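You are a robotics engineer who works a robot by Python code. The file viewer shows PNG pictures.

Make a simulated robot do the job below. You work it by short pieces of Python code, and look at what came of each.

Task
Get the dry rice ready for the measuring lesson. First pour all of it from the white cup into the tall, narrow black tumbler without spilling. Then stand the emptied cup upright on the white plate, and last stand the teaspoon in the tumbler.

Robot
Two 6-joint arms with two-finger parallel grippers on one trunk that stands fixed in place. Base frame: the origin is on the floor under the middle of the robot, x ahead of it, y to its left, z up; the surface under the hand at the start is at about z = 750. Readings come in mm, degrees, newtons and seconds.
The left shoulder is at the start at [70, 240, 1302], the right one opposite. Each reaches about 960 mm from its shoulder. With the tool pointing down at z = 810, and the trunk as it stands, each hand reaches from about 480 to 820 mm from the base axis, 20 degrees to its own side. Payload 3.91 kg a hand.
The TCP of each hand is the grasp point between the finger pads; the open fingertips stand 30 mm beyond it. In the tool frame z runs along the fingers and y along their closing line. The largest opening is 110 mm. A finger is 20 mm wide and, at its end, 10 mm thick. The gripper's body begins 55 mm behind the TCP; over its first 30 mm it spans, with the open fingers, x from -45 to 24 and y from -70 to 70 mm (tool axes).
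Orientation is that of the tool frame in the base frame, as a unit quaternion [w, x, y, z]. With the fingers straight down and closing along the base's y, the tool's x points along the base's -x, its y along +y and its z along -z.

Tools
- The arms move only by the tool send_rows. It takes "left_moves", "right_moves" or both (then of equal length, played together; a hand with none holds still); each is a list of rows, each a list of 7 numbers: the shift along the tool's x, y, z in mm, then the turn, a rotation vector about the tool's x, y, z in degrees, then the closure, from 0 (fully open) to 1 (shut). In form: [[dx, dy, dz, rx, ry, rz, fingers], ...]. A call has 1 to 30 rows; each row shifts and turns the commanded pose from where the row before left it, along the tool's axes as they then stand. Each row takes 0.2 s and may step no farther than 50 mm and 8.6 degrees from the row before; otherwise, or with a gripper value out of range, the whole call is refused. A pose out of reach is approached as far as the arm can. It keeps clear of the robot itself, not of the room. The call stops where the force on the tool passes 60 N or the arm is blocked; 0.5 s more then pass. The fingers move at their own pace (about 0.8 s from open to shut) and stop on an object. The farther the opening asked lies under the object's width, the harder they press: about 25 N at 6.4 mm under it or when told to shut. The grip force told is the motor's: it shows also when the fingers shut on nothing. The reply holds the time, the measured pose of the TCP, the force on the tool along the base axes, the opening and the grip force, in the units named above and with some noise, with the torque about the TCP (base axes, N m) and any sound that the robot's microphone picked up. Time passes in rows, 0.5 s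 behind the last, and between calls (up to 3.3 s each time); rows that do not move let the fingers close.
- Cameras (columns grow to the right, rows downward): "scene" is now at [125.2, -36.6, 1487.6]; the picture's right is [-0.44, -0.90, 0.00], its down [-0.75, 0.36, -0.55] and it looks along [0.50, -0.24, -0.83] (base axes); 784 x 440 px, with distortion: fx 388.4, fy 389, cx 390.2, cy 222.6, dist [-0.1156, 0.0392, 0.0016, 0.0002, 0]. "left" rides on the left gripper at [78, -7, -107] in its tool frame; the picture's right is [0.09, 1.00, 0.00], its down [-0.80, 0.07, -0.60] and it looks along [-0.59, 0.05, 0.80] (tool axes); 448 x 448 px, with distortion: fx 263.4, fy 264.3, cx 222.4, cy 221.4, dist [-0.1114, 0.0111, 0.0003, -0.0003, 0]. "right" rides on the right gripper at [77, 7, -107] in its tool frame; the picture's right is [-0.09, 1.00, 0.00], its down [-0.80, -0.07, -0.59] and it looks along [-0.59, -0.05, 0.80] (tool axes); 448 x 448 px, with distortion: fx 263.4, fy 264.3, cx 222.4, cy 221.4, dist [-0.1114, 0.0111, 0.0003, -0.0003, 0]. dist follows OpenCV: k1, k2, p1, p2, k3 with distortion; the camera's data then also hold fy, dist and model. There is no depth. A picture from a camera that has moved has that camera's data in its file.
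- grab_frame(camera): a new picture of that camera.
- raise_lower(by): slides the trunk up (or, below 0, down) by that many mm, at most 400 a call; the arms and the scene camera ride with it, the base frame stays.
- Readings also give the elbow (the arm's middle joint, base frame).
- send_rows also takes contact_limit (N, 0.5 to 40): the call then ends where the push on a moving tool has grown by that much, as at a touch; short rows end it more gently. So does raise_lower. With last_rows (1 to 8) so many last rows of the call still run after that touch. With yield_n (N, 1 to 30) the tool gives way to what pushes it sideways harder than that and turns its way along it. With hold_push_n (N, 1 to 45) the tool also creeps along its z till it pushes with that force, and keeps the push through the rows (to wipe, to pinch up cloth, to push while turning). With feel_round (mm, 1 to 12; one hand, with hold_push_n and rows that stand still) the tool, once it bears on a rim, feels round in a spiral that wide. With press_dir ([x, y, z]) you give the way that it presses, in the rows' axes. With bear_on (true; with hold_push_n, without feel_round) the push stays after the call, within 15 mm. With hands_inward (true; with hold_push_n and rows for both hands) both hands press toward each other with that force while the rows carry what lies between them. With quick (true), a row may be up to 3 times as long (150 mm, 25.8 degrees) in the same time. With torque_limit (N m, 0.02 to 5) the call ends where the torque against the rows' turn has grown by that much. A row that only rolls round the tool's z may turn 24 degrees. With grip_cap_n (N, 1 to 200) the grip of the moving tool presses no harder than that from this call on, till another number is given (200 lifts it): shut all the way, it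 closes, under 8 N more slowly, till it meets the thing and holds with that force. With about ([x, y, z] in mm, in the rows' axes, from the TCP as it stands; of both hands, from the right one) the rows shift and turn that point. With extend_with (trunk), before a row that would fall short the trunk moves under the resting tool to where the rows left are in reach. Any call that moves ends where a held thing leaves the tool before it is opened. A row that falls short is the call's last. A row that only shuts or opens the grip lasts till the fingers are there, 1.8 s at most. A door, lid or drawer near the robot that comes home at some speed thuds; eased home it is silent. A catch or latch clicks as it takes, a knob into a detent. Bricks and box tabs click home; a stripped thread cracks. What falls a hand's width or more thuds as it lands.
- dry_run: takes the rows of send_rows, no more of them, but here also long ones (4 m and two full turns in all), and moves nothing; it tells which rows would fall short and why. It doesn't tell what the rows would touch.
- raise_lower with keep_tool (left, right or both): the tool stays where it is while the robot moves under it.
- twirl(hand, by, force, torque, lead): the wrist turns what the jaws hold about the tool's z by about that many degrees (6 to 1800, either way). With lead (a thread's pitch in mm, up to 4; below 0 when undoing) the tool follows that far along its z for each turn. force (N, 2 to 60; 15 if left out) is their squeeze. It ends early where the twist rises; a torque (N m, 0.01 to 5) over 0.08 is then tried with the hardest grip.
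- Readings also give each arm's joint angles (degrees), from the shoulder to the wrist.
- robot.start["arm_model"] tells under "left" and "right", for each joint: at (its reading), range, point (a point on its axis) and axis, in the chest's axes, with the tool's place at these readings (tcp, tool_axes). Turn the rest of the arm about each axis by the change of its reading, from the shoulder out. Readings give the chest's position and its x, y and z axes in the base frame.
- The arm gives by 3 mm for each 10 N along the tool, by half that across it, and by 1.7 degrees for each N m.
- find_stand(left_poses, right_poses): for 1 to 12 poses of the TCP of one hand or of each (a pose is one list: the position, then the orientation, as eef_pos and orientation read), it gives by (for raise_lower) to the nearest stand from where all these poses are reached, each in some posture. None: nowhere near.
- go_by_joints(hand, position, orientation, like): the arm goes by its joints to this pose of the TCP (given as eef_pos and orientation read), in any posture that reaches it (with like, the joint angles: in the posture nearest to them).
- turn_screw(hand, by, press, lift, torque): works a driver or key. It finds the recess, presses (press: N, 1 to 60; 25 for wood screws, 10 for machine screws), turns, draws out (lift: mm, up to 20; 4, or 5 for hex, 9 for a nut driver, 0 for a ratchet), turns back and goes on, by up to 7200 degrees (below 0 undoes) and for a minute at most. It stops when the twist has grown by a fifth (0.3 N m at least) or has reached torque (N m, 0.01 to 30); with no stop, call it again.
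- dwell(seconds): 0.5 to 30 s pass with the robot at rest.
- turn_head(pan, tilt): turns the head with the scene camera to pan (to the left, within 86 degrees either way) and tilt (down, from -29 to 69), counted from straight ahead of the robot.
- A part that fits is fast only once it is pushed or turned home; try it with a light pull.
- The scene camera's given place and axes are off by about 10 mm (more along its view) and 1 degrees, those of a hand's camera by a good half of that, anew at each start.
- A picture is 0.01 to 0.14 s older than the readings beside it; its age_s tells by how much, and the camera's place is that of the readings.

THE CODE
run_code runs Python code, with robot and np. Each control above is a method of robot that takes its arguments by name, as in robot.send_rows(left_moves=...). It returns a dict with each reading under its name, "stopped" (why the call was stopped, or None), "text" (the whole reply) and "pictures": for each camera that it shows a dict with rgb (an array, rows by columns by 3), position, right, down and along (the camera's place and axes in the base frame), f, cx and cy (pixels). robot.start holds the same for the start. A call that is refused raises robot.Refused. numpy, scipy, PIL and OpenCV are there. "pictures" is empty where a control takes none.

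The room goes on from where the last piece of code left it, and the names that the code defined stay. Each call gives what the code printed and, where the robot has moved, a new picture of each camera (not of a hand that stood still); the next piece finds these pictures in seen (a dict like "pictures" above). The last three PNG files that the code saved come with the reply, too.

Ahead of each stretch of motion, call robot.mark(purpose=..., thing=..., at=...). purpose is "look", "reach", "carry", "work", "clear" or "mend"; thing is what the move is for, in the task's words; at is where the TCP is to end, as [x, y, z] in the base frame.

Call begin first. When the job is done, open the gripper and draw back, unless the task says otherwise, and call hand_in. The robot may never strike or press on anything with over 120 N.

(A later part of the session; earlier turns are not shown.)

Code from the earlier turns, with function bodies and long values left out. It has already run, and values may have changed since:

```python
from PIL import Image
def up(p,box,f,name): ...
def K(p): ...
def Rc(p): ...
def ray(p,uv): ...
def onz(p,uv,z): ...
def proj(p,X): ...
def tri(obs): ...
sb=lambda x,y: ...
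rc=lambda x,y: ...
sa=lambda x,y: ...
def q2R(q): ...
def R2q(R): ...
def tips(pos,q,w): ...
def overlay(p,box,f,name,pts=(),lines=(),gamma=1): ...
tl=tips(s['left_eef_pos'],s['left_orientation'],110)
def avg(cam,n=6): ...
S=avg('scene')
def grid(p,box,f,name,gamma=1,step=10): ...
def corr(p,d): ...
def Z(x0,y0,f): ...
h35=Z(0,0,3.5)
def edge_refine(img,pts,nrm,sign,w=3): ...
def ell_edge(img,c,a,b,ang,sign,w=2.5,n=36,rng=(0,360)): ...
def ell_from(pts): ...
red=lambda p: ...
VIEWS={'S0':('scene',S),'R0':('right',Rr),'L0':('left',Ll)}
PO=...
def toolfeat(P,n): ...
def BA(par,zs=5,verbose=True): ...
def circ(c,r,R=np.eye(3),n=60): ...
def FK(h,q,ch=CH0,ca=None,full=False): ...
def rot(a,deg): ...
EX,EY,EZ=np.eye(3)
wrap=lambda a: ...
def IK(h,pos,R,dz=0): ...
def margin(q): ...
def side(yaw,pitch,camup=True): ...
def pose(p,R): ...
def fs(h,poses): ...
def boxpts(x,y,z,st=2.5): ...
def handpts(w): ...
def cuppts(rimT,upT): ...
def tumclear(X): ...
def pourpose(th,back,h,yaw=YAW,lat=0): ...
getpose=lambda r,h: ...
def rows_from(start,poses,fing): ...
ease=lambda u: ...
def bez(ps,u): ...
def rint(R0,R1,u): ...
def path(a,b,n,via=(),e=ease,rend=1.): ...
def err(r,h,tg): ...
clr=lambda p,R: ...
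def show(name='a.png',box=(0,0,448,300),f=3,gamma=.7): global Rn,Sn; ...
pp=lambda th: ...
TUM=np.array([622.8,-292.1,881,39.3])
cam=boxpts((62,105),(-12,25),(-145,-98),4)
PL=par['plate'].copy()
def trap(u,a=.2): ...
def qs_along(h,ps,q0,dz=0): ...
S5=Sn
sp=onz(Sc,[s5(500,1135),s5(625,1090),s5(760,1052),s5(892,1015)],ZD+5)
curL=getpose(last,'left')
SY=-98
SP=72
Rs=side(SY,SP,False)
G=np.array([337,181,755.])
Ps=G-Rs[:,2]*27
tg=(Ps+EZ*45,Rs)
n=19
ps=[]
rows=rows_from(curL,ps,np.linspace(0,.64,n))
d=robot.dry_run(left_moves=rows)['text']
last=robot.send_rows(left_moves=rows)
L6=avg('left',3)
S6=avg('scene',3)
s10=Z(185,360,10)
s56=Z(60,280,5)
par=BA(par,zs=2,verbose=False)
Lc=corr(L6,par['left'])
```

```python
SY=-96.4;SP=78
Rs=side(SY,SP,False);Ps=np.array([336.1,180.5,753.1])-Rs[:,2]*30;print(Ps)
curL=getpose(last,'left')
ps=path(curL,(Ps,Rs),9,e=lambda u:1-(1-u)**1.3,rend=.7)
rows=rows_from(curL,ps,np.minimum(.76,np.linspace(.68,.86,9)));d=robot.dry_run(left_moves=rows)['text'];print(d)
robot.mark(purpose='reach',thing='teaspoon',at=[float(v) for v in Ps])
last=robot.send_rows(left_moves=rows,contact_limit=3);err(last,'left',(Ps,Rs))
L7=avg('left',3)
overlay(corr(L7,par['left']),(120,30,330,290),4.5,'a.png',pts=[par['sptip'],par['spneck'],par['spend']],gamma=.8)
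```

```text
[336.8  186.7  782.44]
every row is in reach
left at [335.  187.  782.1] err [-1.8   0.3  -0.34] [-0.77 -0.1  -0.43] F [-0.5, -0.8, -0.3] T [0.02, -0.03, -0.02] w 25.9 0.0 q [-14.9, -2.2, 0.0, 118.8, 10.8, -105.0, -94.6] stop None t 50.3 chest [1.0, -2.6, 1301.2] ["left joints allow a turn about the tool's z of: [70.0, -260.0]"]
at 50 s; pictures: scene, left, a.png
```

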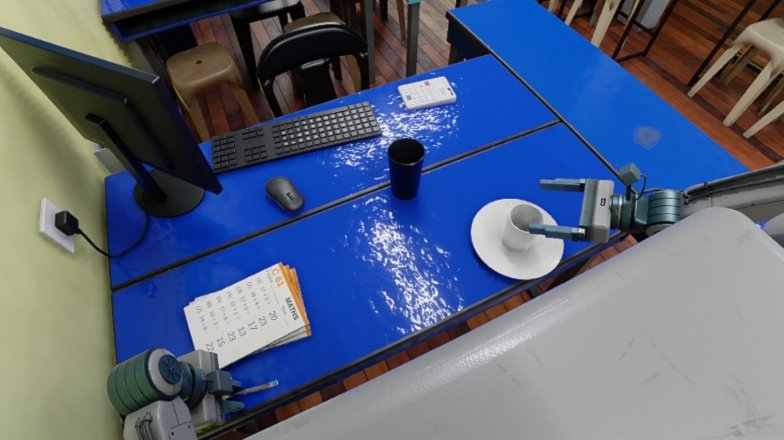

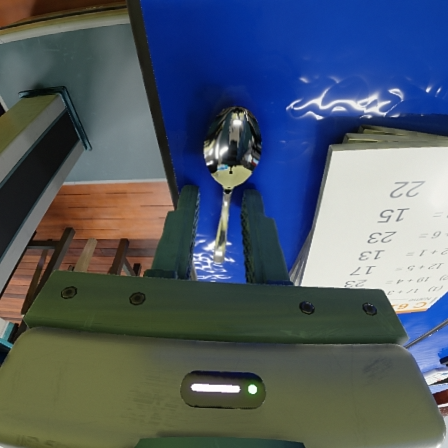

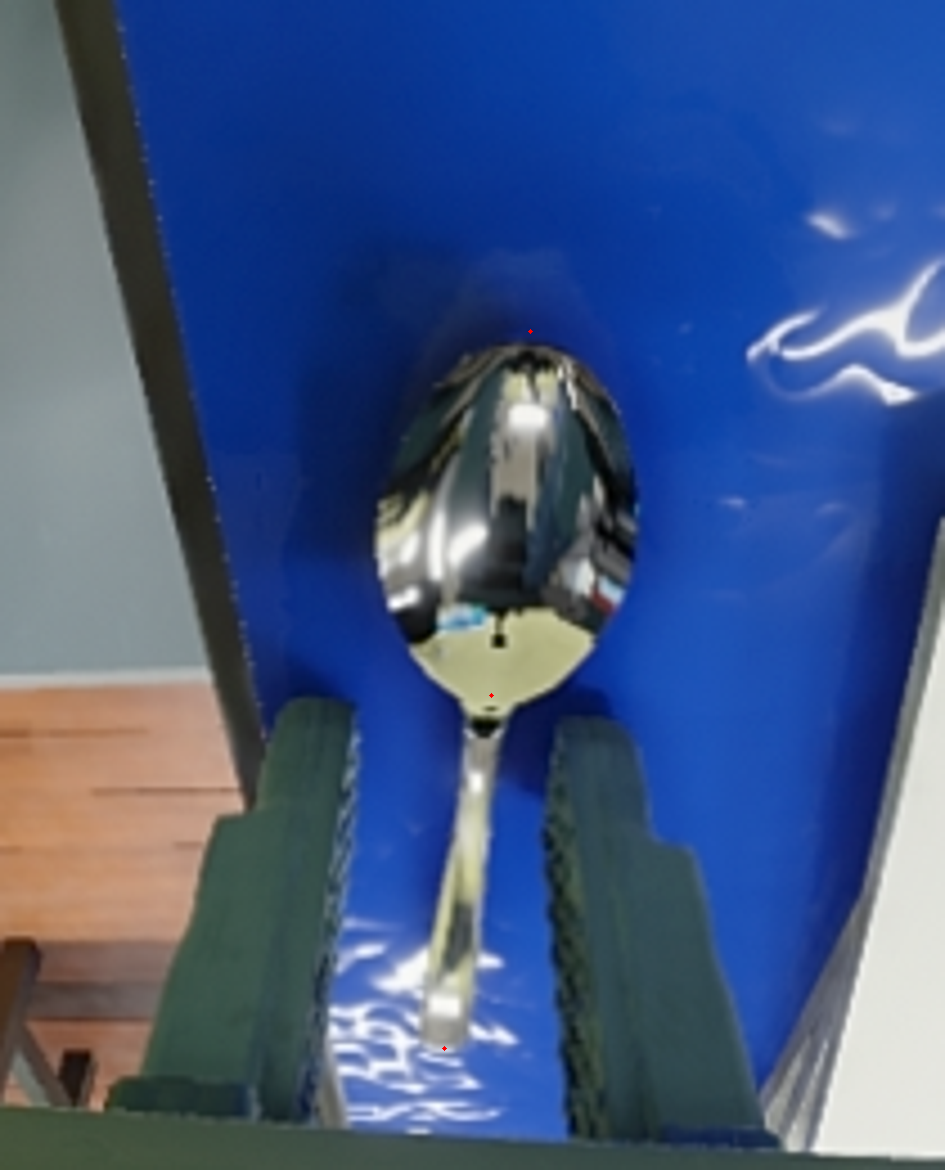

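```python
last=robot.send_rows(left_moves=[[0,2.8,0,0,0,0,.83],[0,0,0,0,0,0,1]],grip_cap_n=22);err(last,'left',(Ps,Rs))
L8=avg('left',3);GS=getpose(last,'left')
overlay(corr(L8,par['left']),(120,30,330,290),4.5,'a.png',pts=[par['sptip'],par['spneck'],par['spend']],gamma=.8)
SPT={k:GS[1].T@(par[k]-GS[0]) for k in('sptip','spneck','spend')};print(SPT)
def handover(pl,Rl,ang=40,back=19,zo=13):
    e=pl+Rl@SPT['spend'];nk=pl+Rl@SPT['spneck'];b=(nk-e)/np.linalg.norm(nk-e)
    nrm=np.cross(Rl[:,1],b);nrm/=np.linalg.norm(nrm);nrm*=np.sign(nrm[2])
    z=rot(nrm,-ang)@b;y=-nrm;R=np.array([np.cross(y,z),y,z]).T
    return e+b*back-z*zo,R
for x,y,z,yaw,pit in((520,70,900,-75,50),(560,60,900,-75,50),(520,60,900,-65,50),(480,70,900,-65,50),(560,40,920,-75,45),(520,40,920,-75,45)):
    pl=np.array([x,y,z],float);Rl=side(yaw,pit,False);pr,R_=handover(pl,Rl)
    print((x,y,z,yaw,pit),pr,fs('left',[(pl,Rl)])['text'],fs('right',[(pr,R_),(pr-R_[:,2]*60,R_)])['text'],[q.round() for q in IK('left',pl,Rl) if margin(q)>0 and q[5]<0],[q.round() for q in IK('right',pr,R_) if margin(q)>0 and q[5]>0])
for yaw in(30,45,60):
    R_=side(yaw,50);p=np.array([*TUM[:2],915])-R_[:,2]*13
    print(yaw,[[q.round() for q in IK('right',p+EZ*h,R_) if margin(q)>-10 and q[5]>0] for h in(0,120)])
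```

```text
left at [336.3 186.2 781.4] err [-0.5  -0.5  -1.04] [-0.35  0.13 -0.29] F [0.0, -0.6, 0.3] T [0.01, 0.03, 0.0] w 4.5 25.7 q [-14.4, -2.4, 0.0, 118.4, 10.5, -105.2, -94.6] stop None t 51.6 chest [1.0, -2.6, 1301.2] ["left joints allow a turn about the tool's z of: [70.0, -260.0]"]
{'sptip': array([65.41, -0.12,  9.64]), 'spneck': array([20.06,  0.54, 18.45]), 'spend': array([-70.  ,   0.85,  45.94])}
(520, 70, 900, -75, 50) [532.1   -4.25 906.27] by: 0.0 by: 0.0 [array([   9.,   -9.,    0.,  107.,   30., -103.,  -64.])] [array([   0.,  -12.,    0.,  103., -126.,   72.,    6.])]
(560, 60, 900, -75, 50) [572.1  -14.25 906.27] by: 0.0 by: 0.0 [array([  15.,  -10.,    0.,  100.,   29., -101.,  -64.])] [array([   6.,  -10.,    0.,   97., -124.,   70.,    6.])]
(520, 60, 900, -65, 50) [544.81 -11.03 906.27] by: 0.0 by: 0.0 [array([  7., -13.,   0., 110.,  23., -98., -59.])] [array([   6.,   -8.,    0.,   97., -120.,   79.,    3.])]
(480, 70, 900, -65, 50) [504.81  -1.03 906.27] by: 0.0 by: 0.0 [array([  1., -13.,   0., 116.,  24., -99., -59.])] [array([   1.,  -11.,    0.,  103., -122.,   81.,    2.])]
(560, 40, 920, -75, 45) [571.88 -33.45 932.77] by: 0.0 by: 0.0 [array([  15.,  -11.,    0.,  101.,   32., -100.,  -63.])] [array([   7.,   -8.,    0.,  102., -129.,   74.,   10.])]
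(520, 40, 920, -75, 45) [531.88 -33.45 932.77] by: 0.0 by: 0.0 [array([   9.,  -13.,    0.,  108.,   31., -102.,  -64.])] [array([   2.,   -9.,    0.,  109., -129.,   76.,   10.])]
30 [[array([  13.,   20.,    0.,  104., -142.,   79.,  -23.])], [array([  23.,   23.,    0.,  112., -138.,   94.,  -14.]), array([ -51.,  157.,    0.,  112.,  124.,   19., -174.])]]
45 [[array([  16.,   23.,    0.,   99., -131.,   82.,  -38.])], [array([  25.,   26.,    0.,  107., -127.,   95.,  -27.]), array([ -52.,  154.,    0.,  107.,   83.,   21., -148.])]]
60 [[array([  20.,   24.,    0.,   93., -123.,   89.,  -53.]), array([ -70.,  156.,    0.,   93.,   75.,   33., -153.])], [array([  28.,   27.,    0.,  100., -118.,   99.,  -41.]), array([ -53.,  153.,    0.,  100.,   56.,   29., -134.])]]
at 52 s; pictures: scene, left, a.png
```

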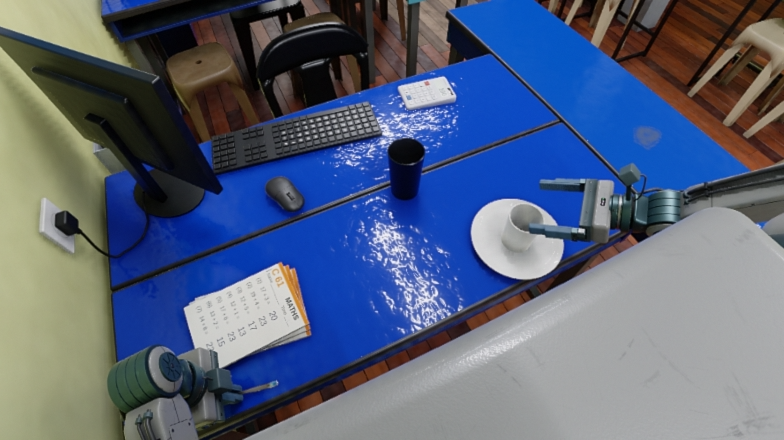

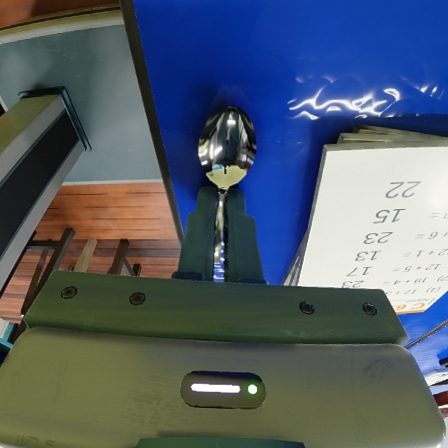

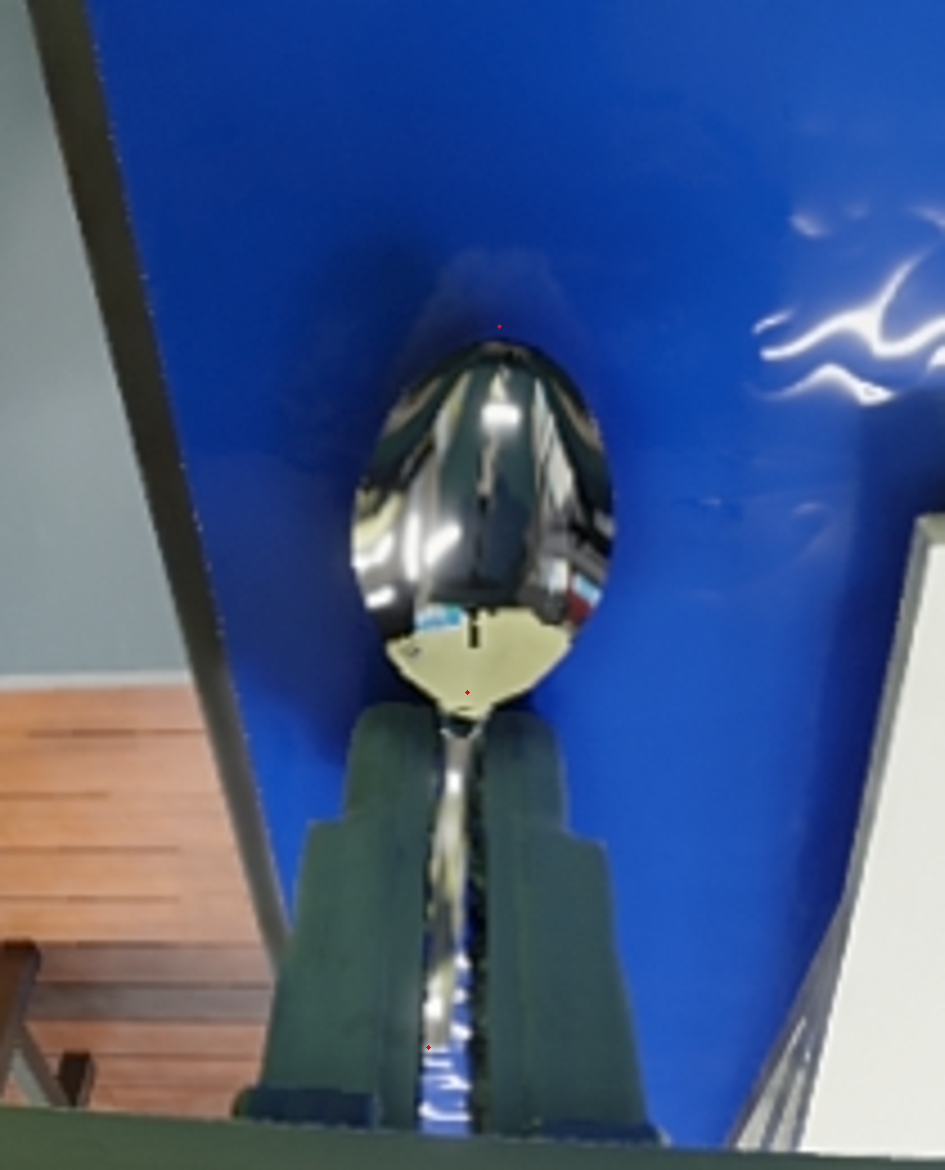

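```python
PH=(np.array([520,60,900.]),side(-75,50,False))
n=14;ps=[]
for u in np.arange(1,n+1)/n:
    ps.append((bez([GS[0],GS[0]+EZ*70,[420,140,890],PH[0]],ease(u)),rint(GS[1],PH[1],ease(min(1,max(0,(u-.1)/.6))))))
print(np.c_[[p for p,_ in ps],[(p+R@SPT['sptip'])[2] for p,R in ps],qs_along('left',ps,last['left_joint angles'])].round())
rows=rows_from(GS,ps,1);d=robot.dry_run(left_moves=rows)['text'];print(d)
if d.startswith('every'):
    robot.mark(purpose='carry',thing='teaspoon, to hand it to the right hand',at=[float(v) for v in PH[0]])
    last=robot.send_rows(left_moves=rows);err(last,'left',PH)
    L9=avg('left',3);S9=avg('scene',3);pl,Rl=getpose(last,'left');X=[pl+Rl@v for v in SPT.values()]
    overlay(corr(L9,par['left']),(120,30,330,290),4.5,'a.png',pts=X,gamma=.8)
    overlay(corr(S9,par['scene']),(150,200,330,340),7,'b.png',pts=X,gamma=.8)
pr,R_=handover(*PH);pre=pr-R_[:,2]*65
qt=[q for q in IK('right',pre,R_) if margin(q)>0 and q[5]>0][0];q0=np.array(last['right_joint angles']);print(qt)
fo,bo=handpts(100)
for u in np.linspace(0,1,11):
    p,R,pts=FK('right',q0+(qt-q0)*u,full=True);A=p+np.r_[fo,bo,cam]@R.T
    print(p,R[:,2],'low',A[:,2].min().round(),'tum',tumclear(A).round(),'cup',np.hypot(np.maximum(np.hypot(A[:,0]-PL[0],A[:,1]-PL[1])-36,0),np.maximum(A[:,2]-843,0)).min().round())
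```

```text
[[ 336.  186.  784.  761.  -15.   -3.    0.  119.   10. -106.  -95.]
 [ 337.  186.  793.  769.  -14.   -3.    0.  120.   10. -107.  -94.]
 [ 340.  184.  805.  779.  -14.   -2.    0.  122.   14. -108.  -91.]
 [ 346.  181.  819.  789.  -13.    0.    0.  123.   20. -108.  -85.]
 [ 356.  175.  835.  800.  -12.    2.    0.  123.   27. -108.  -79.]
 [ 371.  165.  850.  810.  -10.    4.    0.  123.   33. -106.  -73.]
 [ 391.  153.  863.  820.   -8.    4.    0.  122.   37. -104.  -68.]
 [ 414.  138.  875.  828.   -5.    2.    0.  121.   39. -102.  -64.]
 [ 438.  121.  884.  835.   -2.   -1.    0.  118.   38. -102.  -63.]
 [ 463.  103.  891.  841.    1.   -4.    0.  116.   36. -102.  -63.]
 [ 485.   87.  895.  846.    5.   -7.    0.  112.   32. -103.  -64.]
 [ 504.   73.  898.  849.    7.   -9.    0.  110.   30. -103.  -64.]
 [ 516.   63.  900.  850.    9.  -11.    0.  108.   29. -103.  -65.]
 [ 520.   60.  900.  851.    9.  -11.    0.  107.   28. -103.  -65.]]
every row is in reach
left at [496.7  78.6 898.4] err [-23.3  18.6  -1.6] [ 0.06 -0.02 -0.12] F [0.6, 0.4, -0.5] T [0.0, 0.0, -0.03] w 0.0 7.7 q [6.1, -7.8, 0.0, 110.9, 31.6, -103.1, -64.0] stop stopped in row 12 (left hand): the held thing left the tool; the commanded pose is now the measured one t 54.3 chest [2.6, -3.7, 1301.4] ["left joints allow a turn about the tool's z of: [100.0, -230.0]", 'stopped in row 12 (left hand): the held thing left the tool; the commanded pose is now the measured one']
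[  -2.62   -1.78    0.    110.78 -117.97   71.89   11.31]
[ 367.16 -465.32  896.85] [ 0.69  0.62 -0.37] low 875.0 tum 235.0 cup 36.0
[ 354.02 -440.5   912.52] [ 0.68  0.7  -0.24] low 874.0 tum 228.0 cup 44.0
[ 341.44 -409.32  920.36] [ 0.63  0.77 -0.12] low 869.0 tum 217.0 cup 42.0
[ 332.53 -372.7   920.85] [ 0.56  0.83 -0.04] low 860.0 tum 204.0 cup 33.0
[ 330.21 -331.66  915.5 ] [ 0.49  0.87 -0.  ] low 849.0 tum 193.0 cup 39.0
[ 336.78 -287.43  906.79] [0.42 0.91 0.  ] low 837.0 tum 185.0 cup 47.0
[ 353.54 -241.37  897.95] [ 0.37  0.93 -0.03] low 829.0 tum 179.0 cup 55.0
[ 380.5  -194.95  892.6 ] [ 0.34  0.94 -0.08] low 826.0 tum 163.0 cup 88.0
[ 416.26 -149.72  894.24] [ 0.35  0.92 -0.15] low 832.0 tum 124.0 cup 134.0
[ 458.1  -107.13  905.72] [ 0.38  0.9  -0.23] low 841.0 tum 105.0 cup 183.0
[502.24 -68.5  928.85] [ 0.44  0.85 -0.3 ] low 862.0 tum 109.0 cup 236.0
at 54 s; pictures: scene, left, a.png, b.png
```

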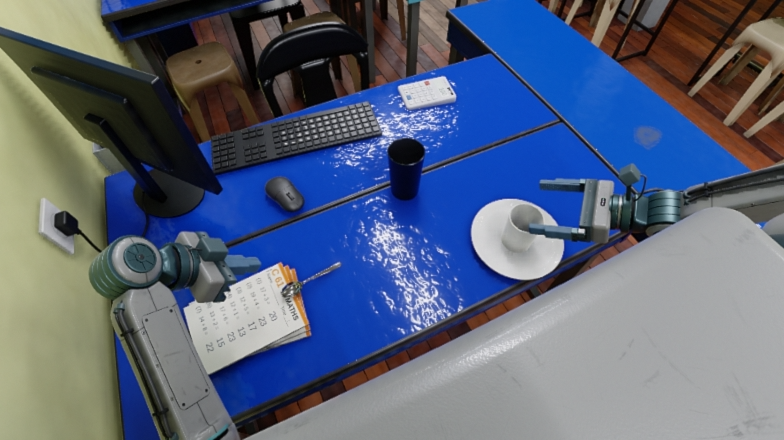

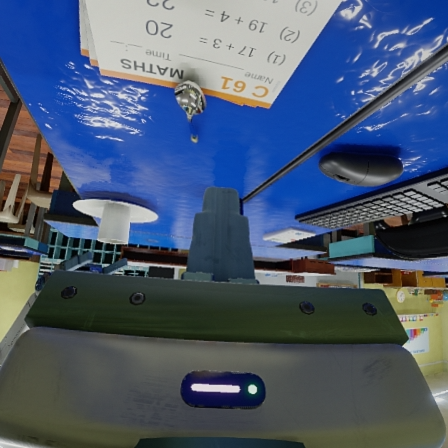

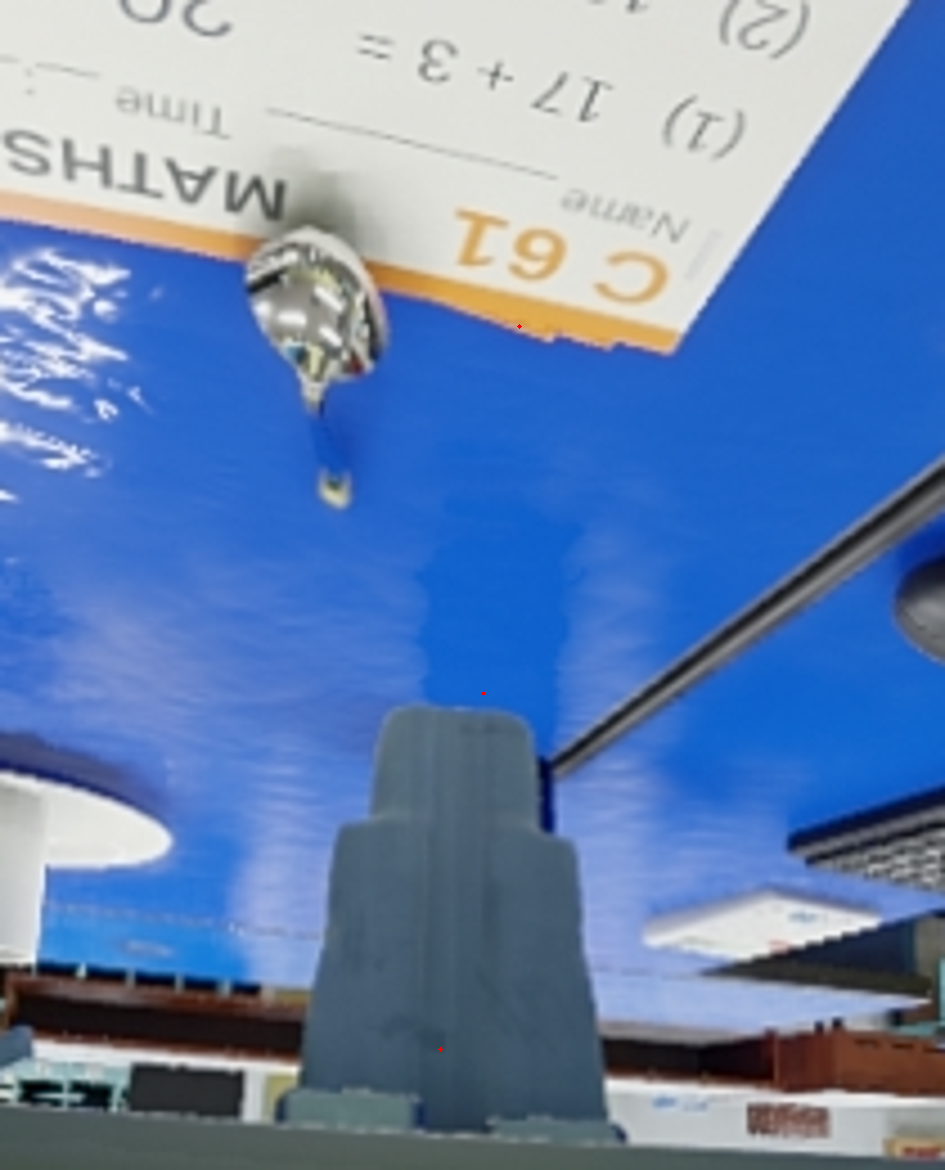

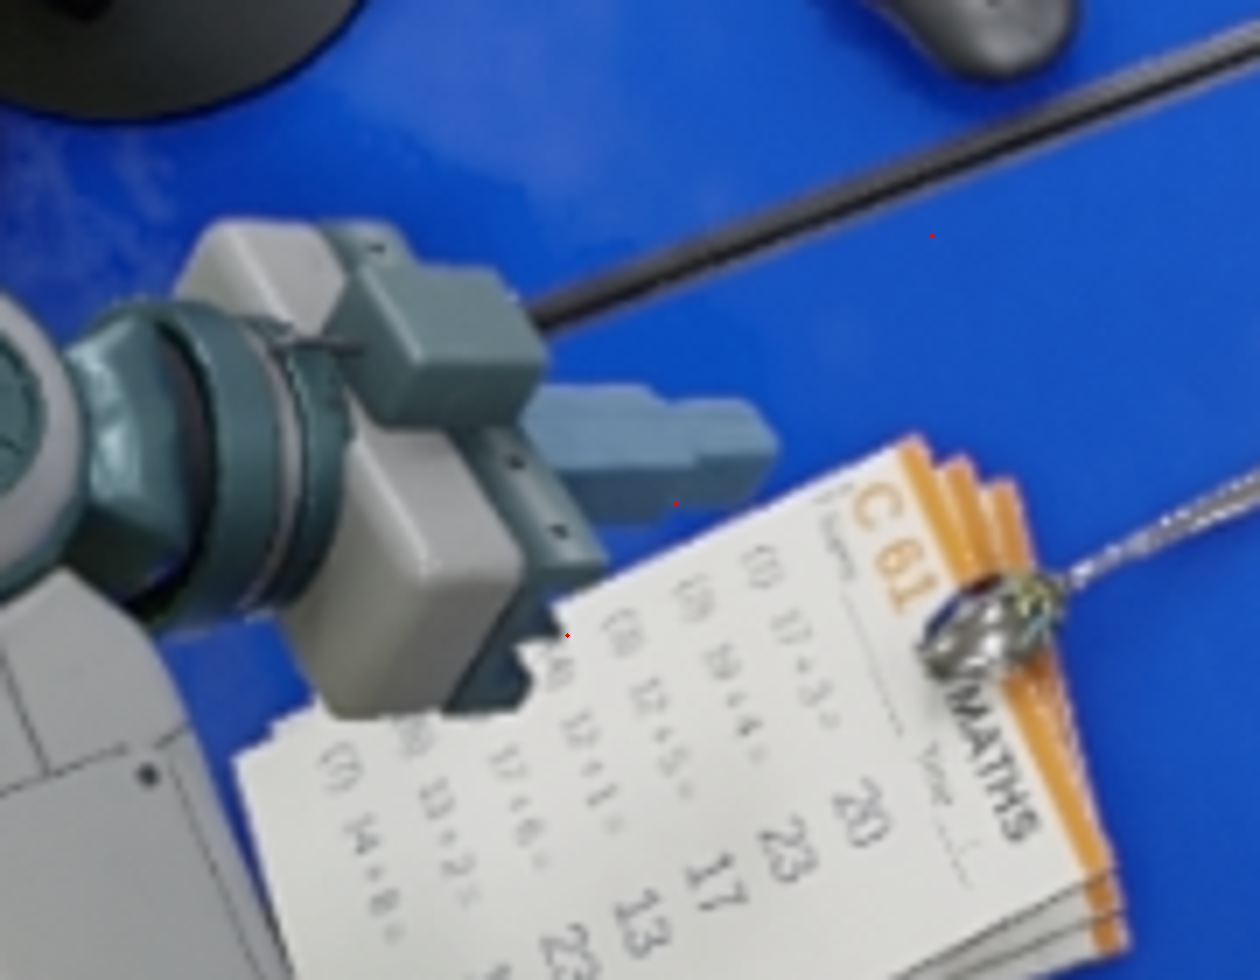

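```python
L9=avg('left',3);S9=avg('scene',3)
overlay(S9,(265,245,355,315),12,'a.png',gamma=.8);overlay(L9,(160,65,230,155),11,'b.png',gamma=.8)
dimg=np.abs(S9['rgb'].astype(int)-S['rgb'].astype(int)).max(2);Image.fromarray(np.clip(dimg*3,0,255).astype(np.uint8)).resize((1568,880)).save('c.png')
for pit in(25,30,35,40,45):
    R_=side(88,pit);p=np.array([490,-75,778.])
    print(pit,fs('right',[(p,R_)])['text'],fs('right',[(p+[0,-30,60],R_)])['text'],[q.round() for q in IK('right',p,R_) if margin(q)>0])
```

```text
25 by: 0.0 by: 0.0 [array([  5.,   1.,   0.,  83.,  66., -87.,  89.]), array([   5.,    1.,    0.,   83., -114.,   87.,  -91.])]
30 by: 0.0 by: 0.0 [array([  5.,  -0.,   0.,  85.,  60., -88.,  91.]), array([   5.,   -0.,    0.,   85., -120.,   88.,  -89.])]
35 by: 0.0 by: 0.0 [array([  5.,  -1.,   0.,  88.,  54., -90.,  93.]), array([   5.,   -1.,    0.,   88., -126.,   90.,  -87.])]
40 by: 0.0 by: 0.0 [array([  5.,  -3.,   0.,  90.,  47., -91.,  95.]), array([   5.,   -3.,    0.,   90., -133.,   91.,  -85.])]
45 by: 0.0 by: 0.0 [array([  5.,  -4.,   0.,  91.,  41., -93.,  96.]), array([   5.,   -4.,    0.,   91., -139.,   93.,  -84.])]
at 54 s; pictures: scene, a.png, b.png, c.png
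```

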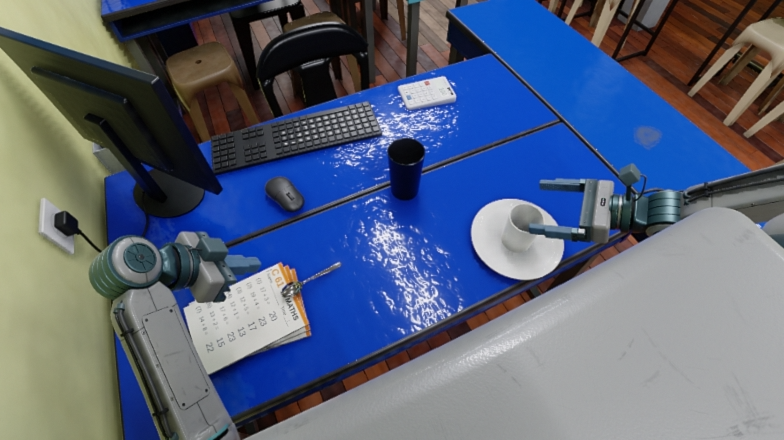

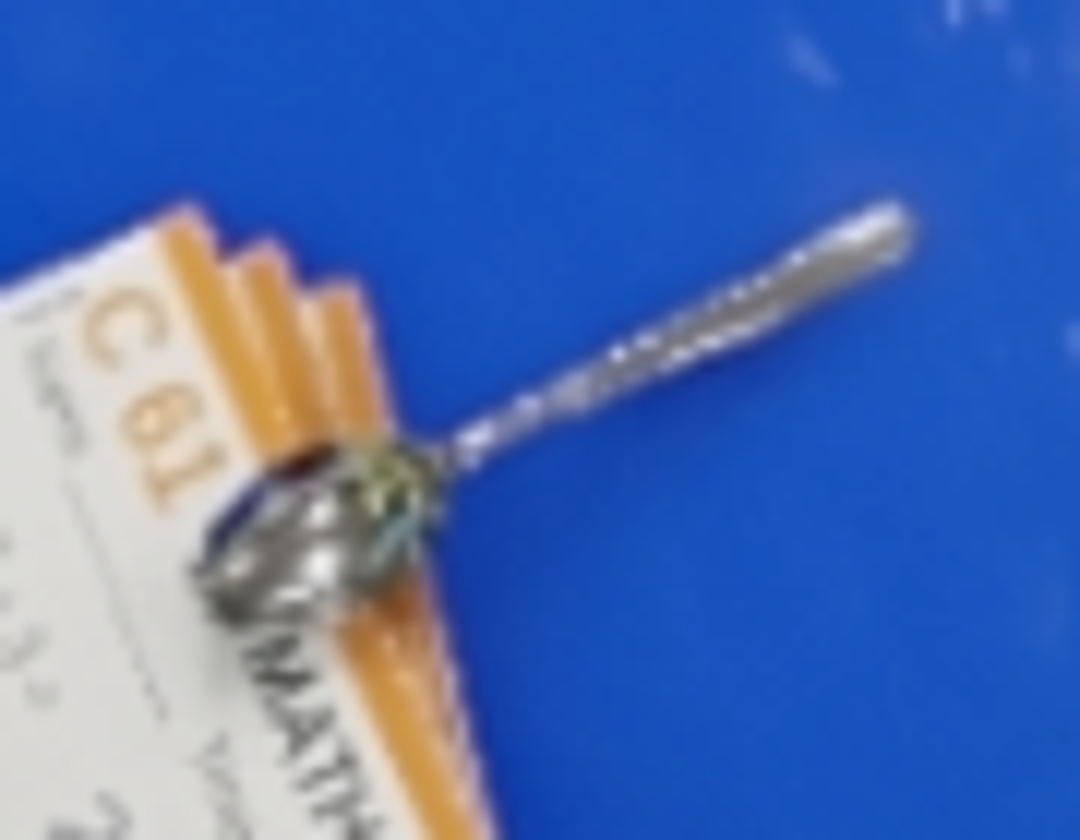

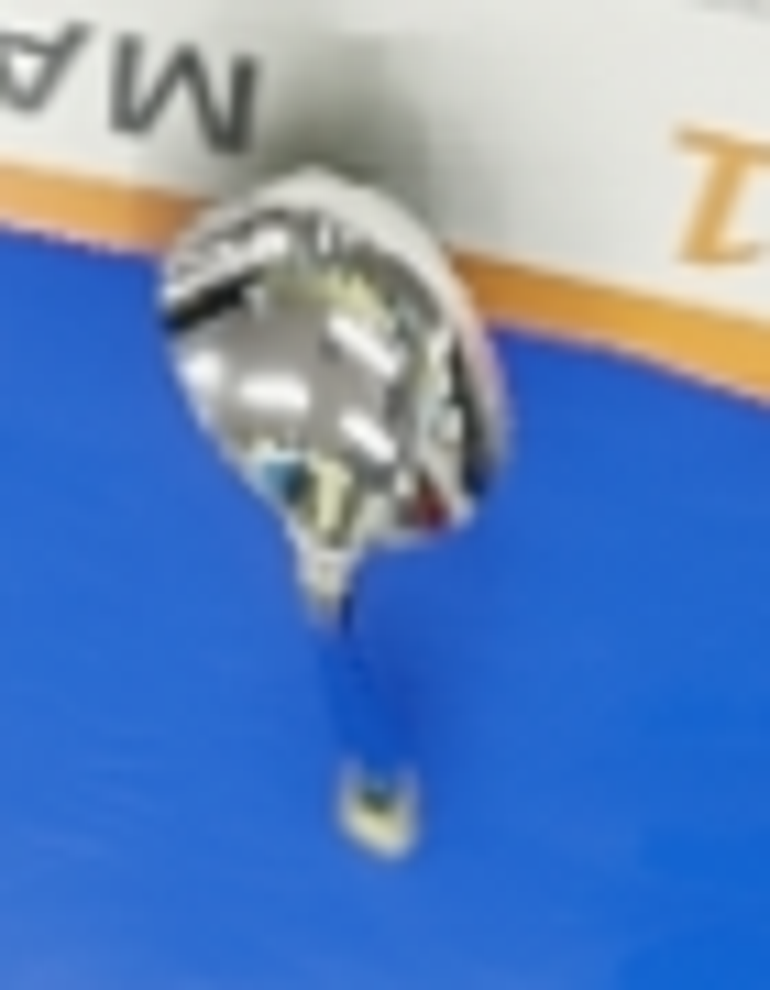

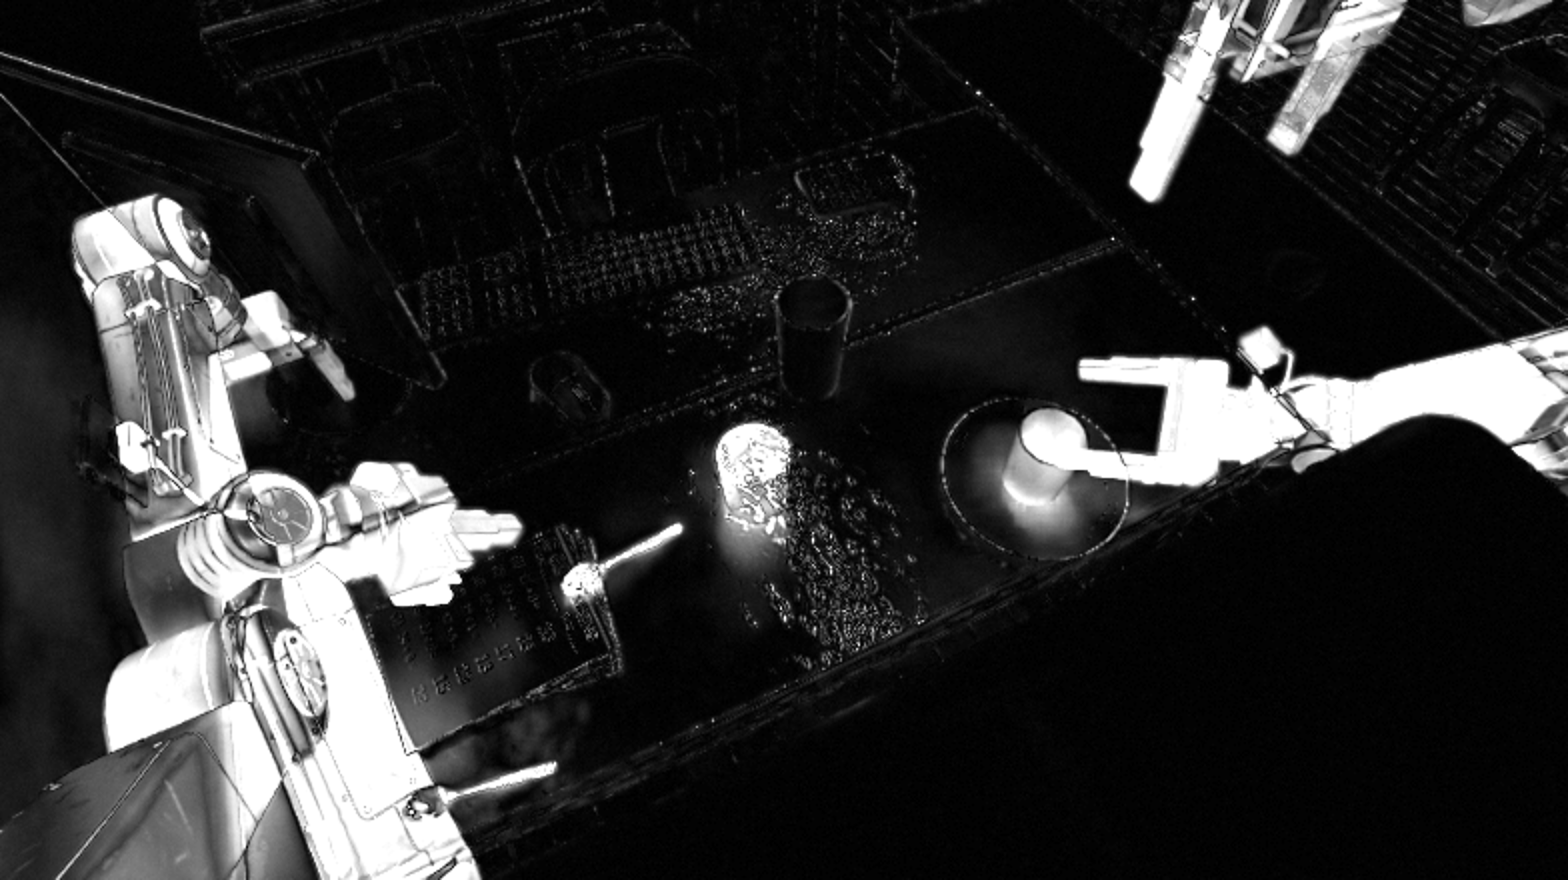

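```python
Sc=corr(S9,par['scene']);Lc=corr(L9,par['left']);a12=Z(265,245,12);b11=Z(160,65,11)
tip=tri([(Sc,a12(200,590)),(Lc,b11(300,200))]);nk=tri([(Sc,a12(448,468)),(Lc,b11(322,555))]);en=tri([(Sc,a12(912,220)),(Lc,b11(380,853))]);print(tip,nk,en,np.linalg.norm(tip[0]-en[0]))
print(tri([(Sc,a12(192,197)),(Lc,Z(120,30,4.5)(673,355))]),par['pap1'])
b=nk[0]-en[0];b/=np.linalg.norm(b);yawS=np.degrees(np.arctan2(b[1],b[0]));print(yawS,np.degrees(np.arcsin(b[2])))
Rq=side(yawS,35);Pq=en[0]+b*42-Rq[:,2]*20;pre=Pq-Rq[:,2]*35+EZ*45
q0=np.array(last['right_joint angles'])
for qt in [q for q in IK('right',pre,Rq) if margin(q)>0]:
  print(qt)
  for u in np.linspace(0,1,11):
    p,R,pts=FK('right',q0+(qt-q0)*u,full=True);A=p+np.r_[fo,bo,cam]@R.T
    print(p,R[:,2],'wrist',pts[5],'low',A[:,2].min().round(),'tum',tumclear(A).round(),'cup',np.hypot(np.maximum(np.hypot(A[:,0]-PL[0],A[:,1]-PL[1])-36,0),np.maximum(A[:,2]-843,0)).min().round())
```

```text
(array([473.16,  47.17, 781.57]), [np.float64(1.9015325788747672), np.float64(1.9015325788747641)]) (array([481.42,   3.28, 776.92]), [np.float64(0.43577582885069105), np.float64(0.43577582885066146)]) (array([503.93, -84.49, 752.37]), [np.float64(0.1969058782630825), np.float64(0.19690587826303446)]) 138.3298968385199
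(array([551.79,  28.44, 767.81]), [np.float64(0.843548802805897), np.float64(0.8435488028055992)]) [551.52  30.42 768.22]
104.38494816230732 15.156254723838137
[  13.37   -0.05    0.     86.68   56.25 -107.49   90.16]
[ 367.16 -465.32  896.85] [ 0.69  0.62 -0.37] wrist [ 236.26 -583.74  967.15] low 875.0 tum 235.0 cup 36.0
[ 383.37 -508.63  869.81] [ 0.78  0.42 -0.47] wrist [ 235.45 -588.24  958.59] low 827.0 tum 234.0 cup 22.0
[ 390.85 -539.5   838.38] [ 0.8   0.23 -0.55] wrist [ 239.1  -583.95  943.72] low 778.0 tum 238.0 cup 15.0
[ 393.8  -550.5   802.22] [ 0.76  0.11 -0.64] wrist [ 249.84 -570.46  924.61] low 736.0 tum 251.0 cup 32.0
[ 397.71 -536.68  764.35] [ 0.67  0.06 -0.74] wrist [ 269.54 -547.63  904.2 ] low 702.0 tum 265.0 cup 20.0
[ 407.2  -496.63  730.92] [ 0.57  0.1  -0.82] wrist [ 299.1  -515.56  886.03] low 685.0 tum 239.0 cup 0.0
[ 424.23 -432.79  709.76] [ 0.45  0.22 -0.86] wrist [ 338.21 -474.62  873.93] low 669.0 tum 171.0 cup 0.0
[ 447.25 -351.2   708.09] [ 0.33  0.39 -0.86] wrist [ 385.32 -425.45  871.65] low 652.0 tum 111.0 cup 0.0
[ 471.81 -260.36  730.34] [ 0.18  0.57 -0.8 ] wrist [ 437.68 -368.96  882.46] low 671.0 tum 57.0 cup 45.0
[ 492.14 -169.73  776.67] [ 0.    0.72 -0.7 ] wrist [ 491.46 -306.29  908.77] low 729.0 tum 29.0 cup 125.0
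[503.34 -88.06 842.87] [-0.2   0.79 -0.57] wrist [ 542.09 -238.82  951.84] low 817.0 tum 65.0 cup 207.0
[  13.37   -0.05    0.     86.68 -123.75  107.49  -89.84]
[ 367.16 -465.32  896.85] [ 0.69  0.62 -0.37] wrist [ 236.26 -583.74  967.15] low 875.0 tum 235.0 cup 36.0
[ 364.65 -453.88  921.75] [ 0.68  0.71 -0.19] wrist [ 235.44 -588.23  958.59] low 885.0 tum 230.0 cup 66.0
[ 355.16 -433.94  931.98] [ 0.61  0.79 -0.06] wrist [ 239.09 -583.91  943.72] low 883.0 tum 220.0 cup 62.0
[ 345.36 -406.19  927.23] [0.5  0.86 0.01] wrist [ 249.83 -570.41  924.61] low 870.0 tum 208.0 cup 47.0
[ 340.99 -371.6   910.09] [0.38 0.93 0.03] wrist [ 269.54 -547.56  904.2 ] low 848.0 tum 191.0 cup 28.0
[ 345.98 -331.35  885.27] [ 0.25  0.97 -0.  ] wrist [ 299.1  -515.48  886.03] low 826.0 tum 174.0 cup 7.0
[ 362.05 -286.65  858.61] [ 0.13  0.99 -0.08] wrist [ 338.21 -474.53  873.93] low 803.0 tum 155.0 cup 0.0
[ 388.72 -238.72  836.17] [ 0.02  0.98 -0.19] wrist [ 385.32 -425.35  871.66] low 789.0 tum 131.0 cup 45.0
[ 423.71 -188.8   823.41] [-0.07  0.95 -0.31] wrist [ 437.68 -368.85  882.47] low 787.0 tum 90.0 cup 87.0
[ 463.42 -138.11  824.7 ] [-0.15  0.88 -0.44] wrist [ 491.46 -306.18  908.78] low 796.0 tum 52.0 cup 140.0
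[503.43 -87.89 842.93] [-0.2   0.79 -0.57] wrist [ 542.09 -238.7   951.85] low 818.0 tum 65.0 cup 207.0
at 54 s; pictures: none, as the robot has not moved
```

```python
SPD=58
Rq=side(yawS,SPD,False);Pq=en[0]+b*42-Rq[:,2]*20;pre=Pq-Rq[:,2]*20+EZ*35
cur=getpose(last,'right');curL=getpose(last,'left')
n=24;ps=[];Rfix=side(42,22).T@cur[1]
for u in np.arange(1,n+1)/n:
    w=trap(u,.25);v=trap((u-.05)/.95,.2)
    R=side(42+(yawS-42)*v,22+(SPD-22)*w)@rint(Rfix,np.eye(3),w)@rot(EZ,180*v)
    ps.append((bez([cur[0],[440,-400,935],[470,-250,970],[495,-90,920],pre],w),R))
Q=qs_along('right',ps,last['right_joint angles'])
def cylclear(A,c,r_,top): return np.hypot(np.maximum(np.hypot(A[:,0]-c[0],A[:,1]-c[1])-r_,0),np.maximum(A[:,2]-top,0)).min()
def report(ps,Q,w=100,every=1):
    fo,bo=handpts(w)
    for (p,R),q in list(zip(ps,Q))[::every]:
        pts=FK('right',q,full=True)[2];A=p+np.r_[fo,bo,cam]@R.T;B=np.r_[np.linspace(pts[3],pts[5],20),np.linspace(pts[5],p-R[:,2]*120,5)]
        print(p.round(),q.round(),'tum',round(cylclear(A,TUM,39,881)),round(cylclear(B,TUM,39,881)-58),'cup',round(cylclear(A,PL,36,843)),round(cylclear(B,PL,36,843)-58),'low',A[:,2].min().round())
report(ps,Q);report([(Pq,Rq)],qs_along('right',[(Pq,Rq)],Q[-1]),30)
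rowsR=rows_from(cur,ps,np.minimum(.72,np.linspace(.15,1.2,n)));print(max(np.linalg.norm(r_[3:6]) for r_ in rowsR),max(np.linalg.norm(r_[:3]) for r_ in rowsR))
tl=(curL[0]+[-15,85,12],curL[1]);pL=path(curL,tl,10);pL+=[pL[-1]]*(n-10)
rowsL=rows_from(curL,pL,np.maximum(0,np.linspace(.9,-1.4,n)))
print(tl[0]-190*tl[1][:,2],qs_along('left',pL,last['left_joint angles'])[-1])
print(robot.dry_run(right_moves=rowsR,left_moves=rowsL)['text']);print(fs('right',[(Pq,Rq)])['text'])
```

```text
Traceback (most recent call last):
  File "code32", line 10, in <module>
    Q=qs_along('right',ps,last['right_joint angles'])
  File "code21", line 16, in qs_along
    c=IK(h,p,R,dz);q=min(c,key=lambda x:np.abs(x-q).sum());out.append(q)
                     ~~~^^^^^^^^^^^^^^^^^^^^^^^^^^^^^^^^^^
ValueError: min() iterable argument is empty
at 54 s; pictures: none, as the robot has not moved
```

```python
def qs_along(h,ps,q0,dz=0):
    out=[];q=np.array(q0)
    for i,(p,R) in enumerate(ps):
        c=IK(h,p,R,dz)
        if c: q=min(c,key=lambda x:np.abs(x-q).sum()+1000*(x[1]>90))
        else: print('no IK',i)
        out.append(q)
    return np.array(out)
n=26;ps=[]
for u in np.arange(1,n+1)/n:
    w=trap(u,.25);v=trap((u-.05)/.95,.2)
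    R=side(42+(yawS-42)*v,22+(SPD-22)*trap((u-.15)/.85,.25))@rint(Rfix,np.eye(3),w)@rot(EZ,180*v)
    ps.append((bez([cur[0],[450,-385,905],[470,-250,965],[495,-90,920],pre],w),R))
Q=qs_along('right',ps,last['right_joint angles'])
def cylclear(A,c,r_,top): return np.hypot(np.maximum(np.hypot(A[:,0]-c[0],A[:,1]-c[1])-r_,0),np.maximum(A[:,2]-top,0)).min()
def report(ps,Q,w=100,every=1):
    fo,bo=handpts(w)
    for (p,R),q in list(zip(ps,Q))[::every]:
        pts=FK('right',q,full=True)[2];A=p+np.r_[fo,bo,cam]@R.T;B=np.r_[np.linspace(pts[3],pts[5],20),np.linspace(pts[5],p-R[:,2]*120,5)]
        print(p.round(),q.round(),'tum',round(cylclear(A,TUM,39,881)),round(cylclear(B,TUM,39,881)-58),'cup',round(cylclear(A,PL,36,843)),round(cylclear(B,PL,36,843)-58),'low',A[:,2].min().round())
report(ps,Q);report([(Pq,Rq)],qs_along('right',[(Pq,Rq)],Q[-1]),30)
rowsR=rows_from(cur,ps,np.minimum(.72,np.linspace(.15,1.2,n)));print(max(np.linalg.norm(r_[3:6]) for r_ in rowsR),max(np.linalg.norm(r_[:3]) for r_ in rowsR))
tl=(curL[0]+[-15,85,12],curL[1]);pL=path(curL,tl,10);pL+=[pL[-1]]*(n-10)
rowsL=rows_from(curL,pL,np.maximum(0,np.linspace(.9,-1.4,n)))
print(tl[0]-190*tl[1][:,2],qs_along('left',pL,last['left_joint angles'])[-1])
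print(robot.dry_run(right_moves=rowsR,left_moves=rowsL)['text']);print(fs('right',[(Pq,Rq)])['text']);print(cur)
```

```text
[ 371. -467.  894.] [ -60.   87.    0.  103.   38.   37. -164.] tum 234 325 cup 34 84 low 873.0
[ 375. -463.  895.] [ -57.   83.    0.  104.   31.   34. -158.] tum 228 319 cup 34 81 low 873.0
[ 381. -456.  896.] [ -52.   80.    0.  104.   21.   32. -148.] tum 219 311 cup 33 75 low 872.0
[ 389. -446.  898.] [ -47.   76.    0.  104.    8.   30. -133.] tum 207 298 cup 32 68 low 871.0
[ 398. -432.  901.] [ -42.   72.    0.  105.   -7.   29. -114.] tum 191 283 cup 33 62 low 868.0
[ 409. -415.  905.] [-37.  68.   0. 106. -25.  30. -91.] tum 172 264 cup 29 57 low 865.0
[ 420. -394.  909.] [-31.  64.   0. 107. -42.  33. -66.] tum 151 242 cup 27 58 low 862.0
[ 430. -371.  914.] [-26.  59.   0. 108. -57.  38. -45.] tum 132 221 cup 31 64 low 860.0
[ 439. -347.  918.] [-21.  55.   0. 110. -69.  44. -26.] tum 116 200 cup 36 72 low 859.0
[ 447. -322.  922.] [-16.  50.   0. 111. -79.  52. -10.] tum 106 181 cup 47 79 low 859.0
[ 454. -297.  925.] [-11.  44.   0. 112. -88.  60.   4.] tum 101 163 cup 68 88 low 859.0
[ 461. -271.  926.] [ -7.  38.   0. 113. -95.  68.  16.] tum 102 148 cup 90 100 low 859.0
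[ 467. -246.  926.] [  -3.   32.    0.  113. -101.   76.   26.] tum 108 134 cup 112 115 low 859.0
[ 472. -221.  924.] [   0.   26.    0.  113. -107.   84.   35.] tum 95 123 cup 133 117 low 858.0
[ 477. -196.  921.] [   3.   20.    0.  112. -113.   91.   43.] tum 78 115 cup 150 117 low 855.0
[ 481. -172.  916.] [   5.   14.    0.  111. -119.   97.   50.] tum 64 108 cup 166 123 low 852.0
[ 485. -150.  909.] [   7.    8.    0.  110. -125.  102.   56.] tum 55 105 cup 182 135 low 847.0
[ 489. -129.  900.] [   8.    3.    0.  108. -131.  106.   61.] tum 52 103 cup 199 150 low 842.0
[ 492. -110.  889.] [   9.   -1.    0.  106. -137.  109.   65.] tum 54 103 cup 211 167 low 835.0
[495. -94. 876.] [  10.   -4.    0.  103. -143.  110.   70.] tum 56 104 cup 215 183 low 828.0
[496. -83. 864.] [  11.   -7.    0.  101. -148.  112.   74.] tum 57 105 cup 217 195 low 821.0
[498. -75. 853.] [  11.   -9.    0.   99. -151.  112.   78.] tum 58 106 cup 218 205 low 814.0
[498. -70. 844.] [  11.  -10.    0.   97. -154.  112.   82.] tum 59 106 cup 218 211 low 809.0
[499. -67. 838.] [  12.  -11.    0.   96. -156.  112.   84.] tum 61 107 cup 218 215 low 805.0
[499. -66. 834.] [  12.  -11.    0.   95. -157.  112.   86.] tum 62 107 cup 218 217 low 802.0
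[499. -66. 832.] [  12.  -11.    0.   95. -158.  112.   86.] tum 62 106 cup 218 217 low 802.0
[496. -55. 780.] [  10.  -11.    0.   88. -159.  105.   83.] tum 69 91 cup 218 213 low 750.0
8.440784182496031 26.366054046080528
[ 450.27  281.49 1056.05] [   5.01    8.54    0.    114.45   47.98 -101.03  -57.34]
every row is in reach
by: 0.0
(array([ 369.7, -468. ,  894.3]), array([[ 0.27,  0.67,  0.69],
       [ 0.25, -0.74,  0.63],
       [ 0.93, -0.  , -0.37]]))
at 54 s; pictures: scene
```

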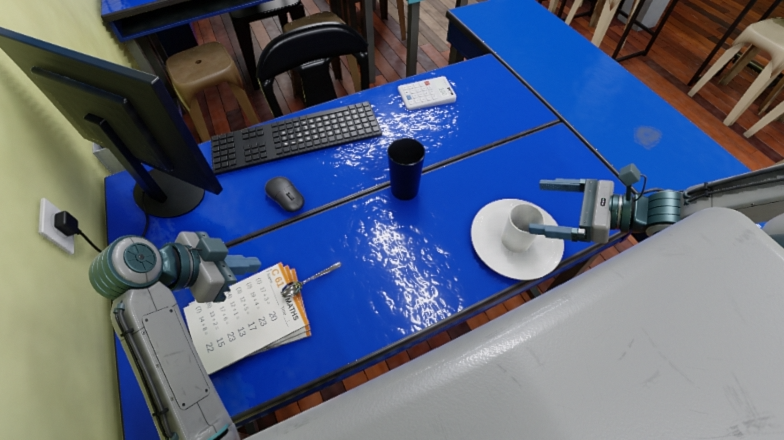

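```python
robot.mark(purpose='mend',thing='teaspoon',at=[float(v) for v in Pq])
last=robot.send_rows(right_moves=rowsR,left_moves=rowsL);err(last,'right',ps[-1]);err(last,'left',tl)
R10=avg('right',3);L10=avg('left',3);S10=avg('scene',3)
X=[tip[0],nk[0],en[0]]
overlay(corr(R10,par['right']),(120,100,350,290),6,'a.png',pts=X,gamma=.8)
overlay(corr(L10,par['left']),(130,90,260,260),7,'b.png',pts=X,gamma=.8)
```

```text
right at [499.8 -65.5 834.2] err [0.67 0.26 1.93] [ 0.12 -0.22 -0.01] F [0.5, 0.2, 0.7] T [0.01, -0.02, -0.01] w 30.4 0.1 q [11.6, -11.0, 0.0, 95.0, -157.7, 111.8, 85.8] stop None t 60.5 chest [2.5, -0.2, 1302.4] ["left joints allow a turn about the tool's z of: [110.0, -230.0]", "right joints allow a turn about the tool's z of: [80.0, -250.0]"]
left at [480.4 163.4 911.6] err [-1.3 -0.2  1.2] [-0.03  0.21  0.1 ] F [0.5, -0.2, -0.4] T [0.02, -0.02, 0.0] w 109.9 0.1 q [4.8, 8.6, 0.0, 114.7, 48.0, -101.1, -57.2] stop None t 60.5 chest [2.5, -0.2, 1302.4] ["left joints allow a turn about the tool's z of: [110.0, -230.0]", "right joints allow a turn about the tool's z of: [80.0, -250.0]"]
at 61 s; pictures: scene, right, left, a.png, b.png
```

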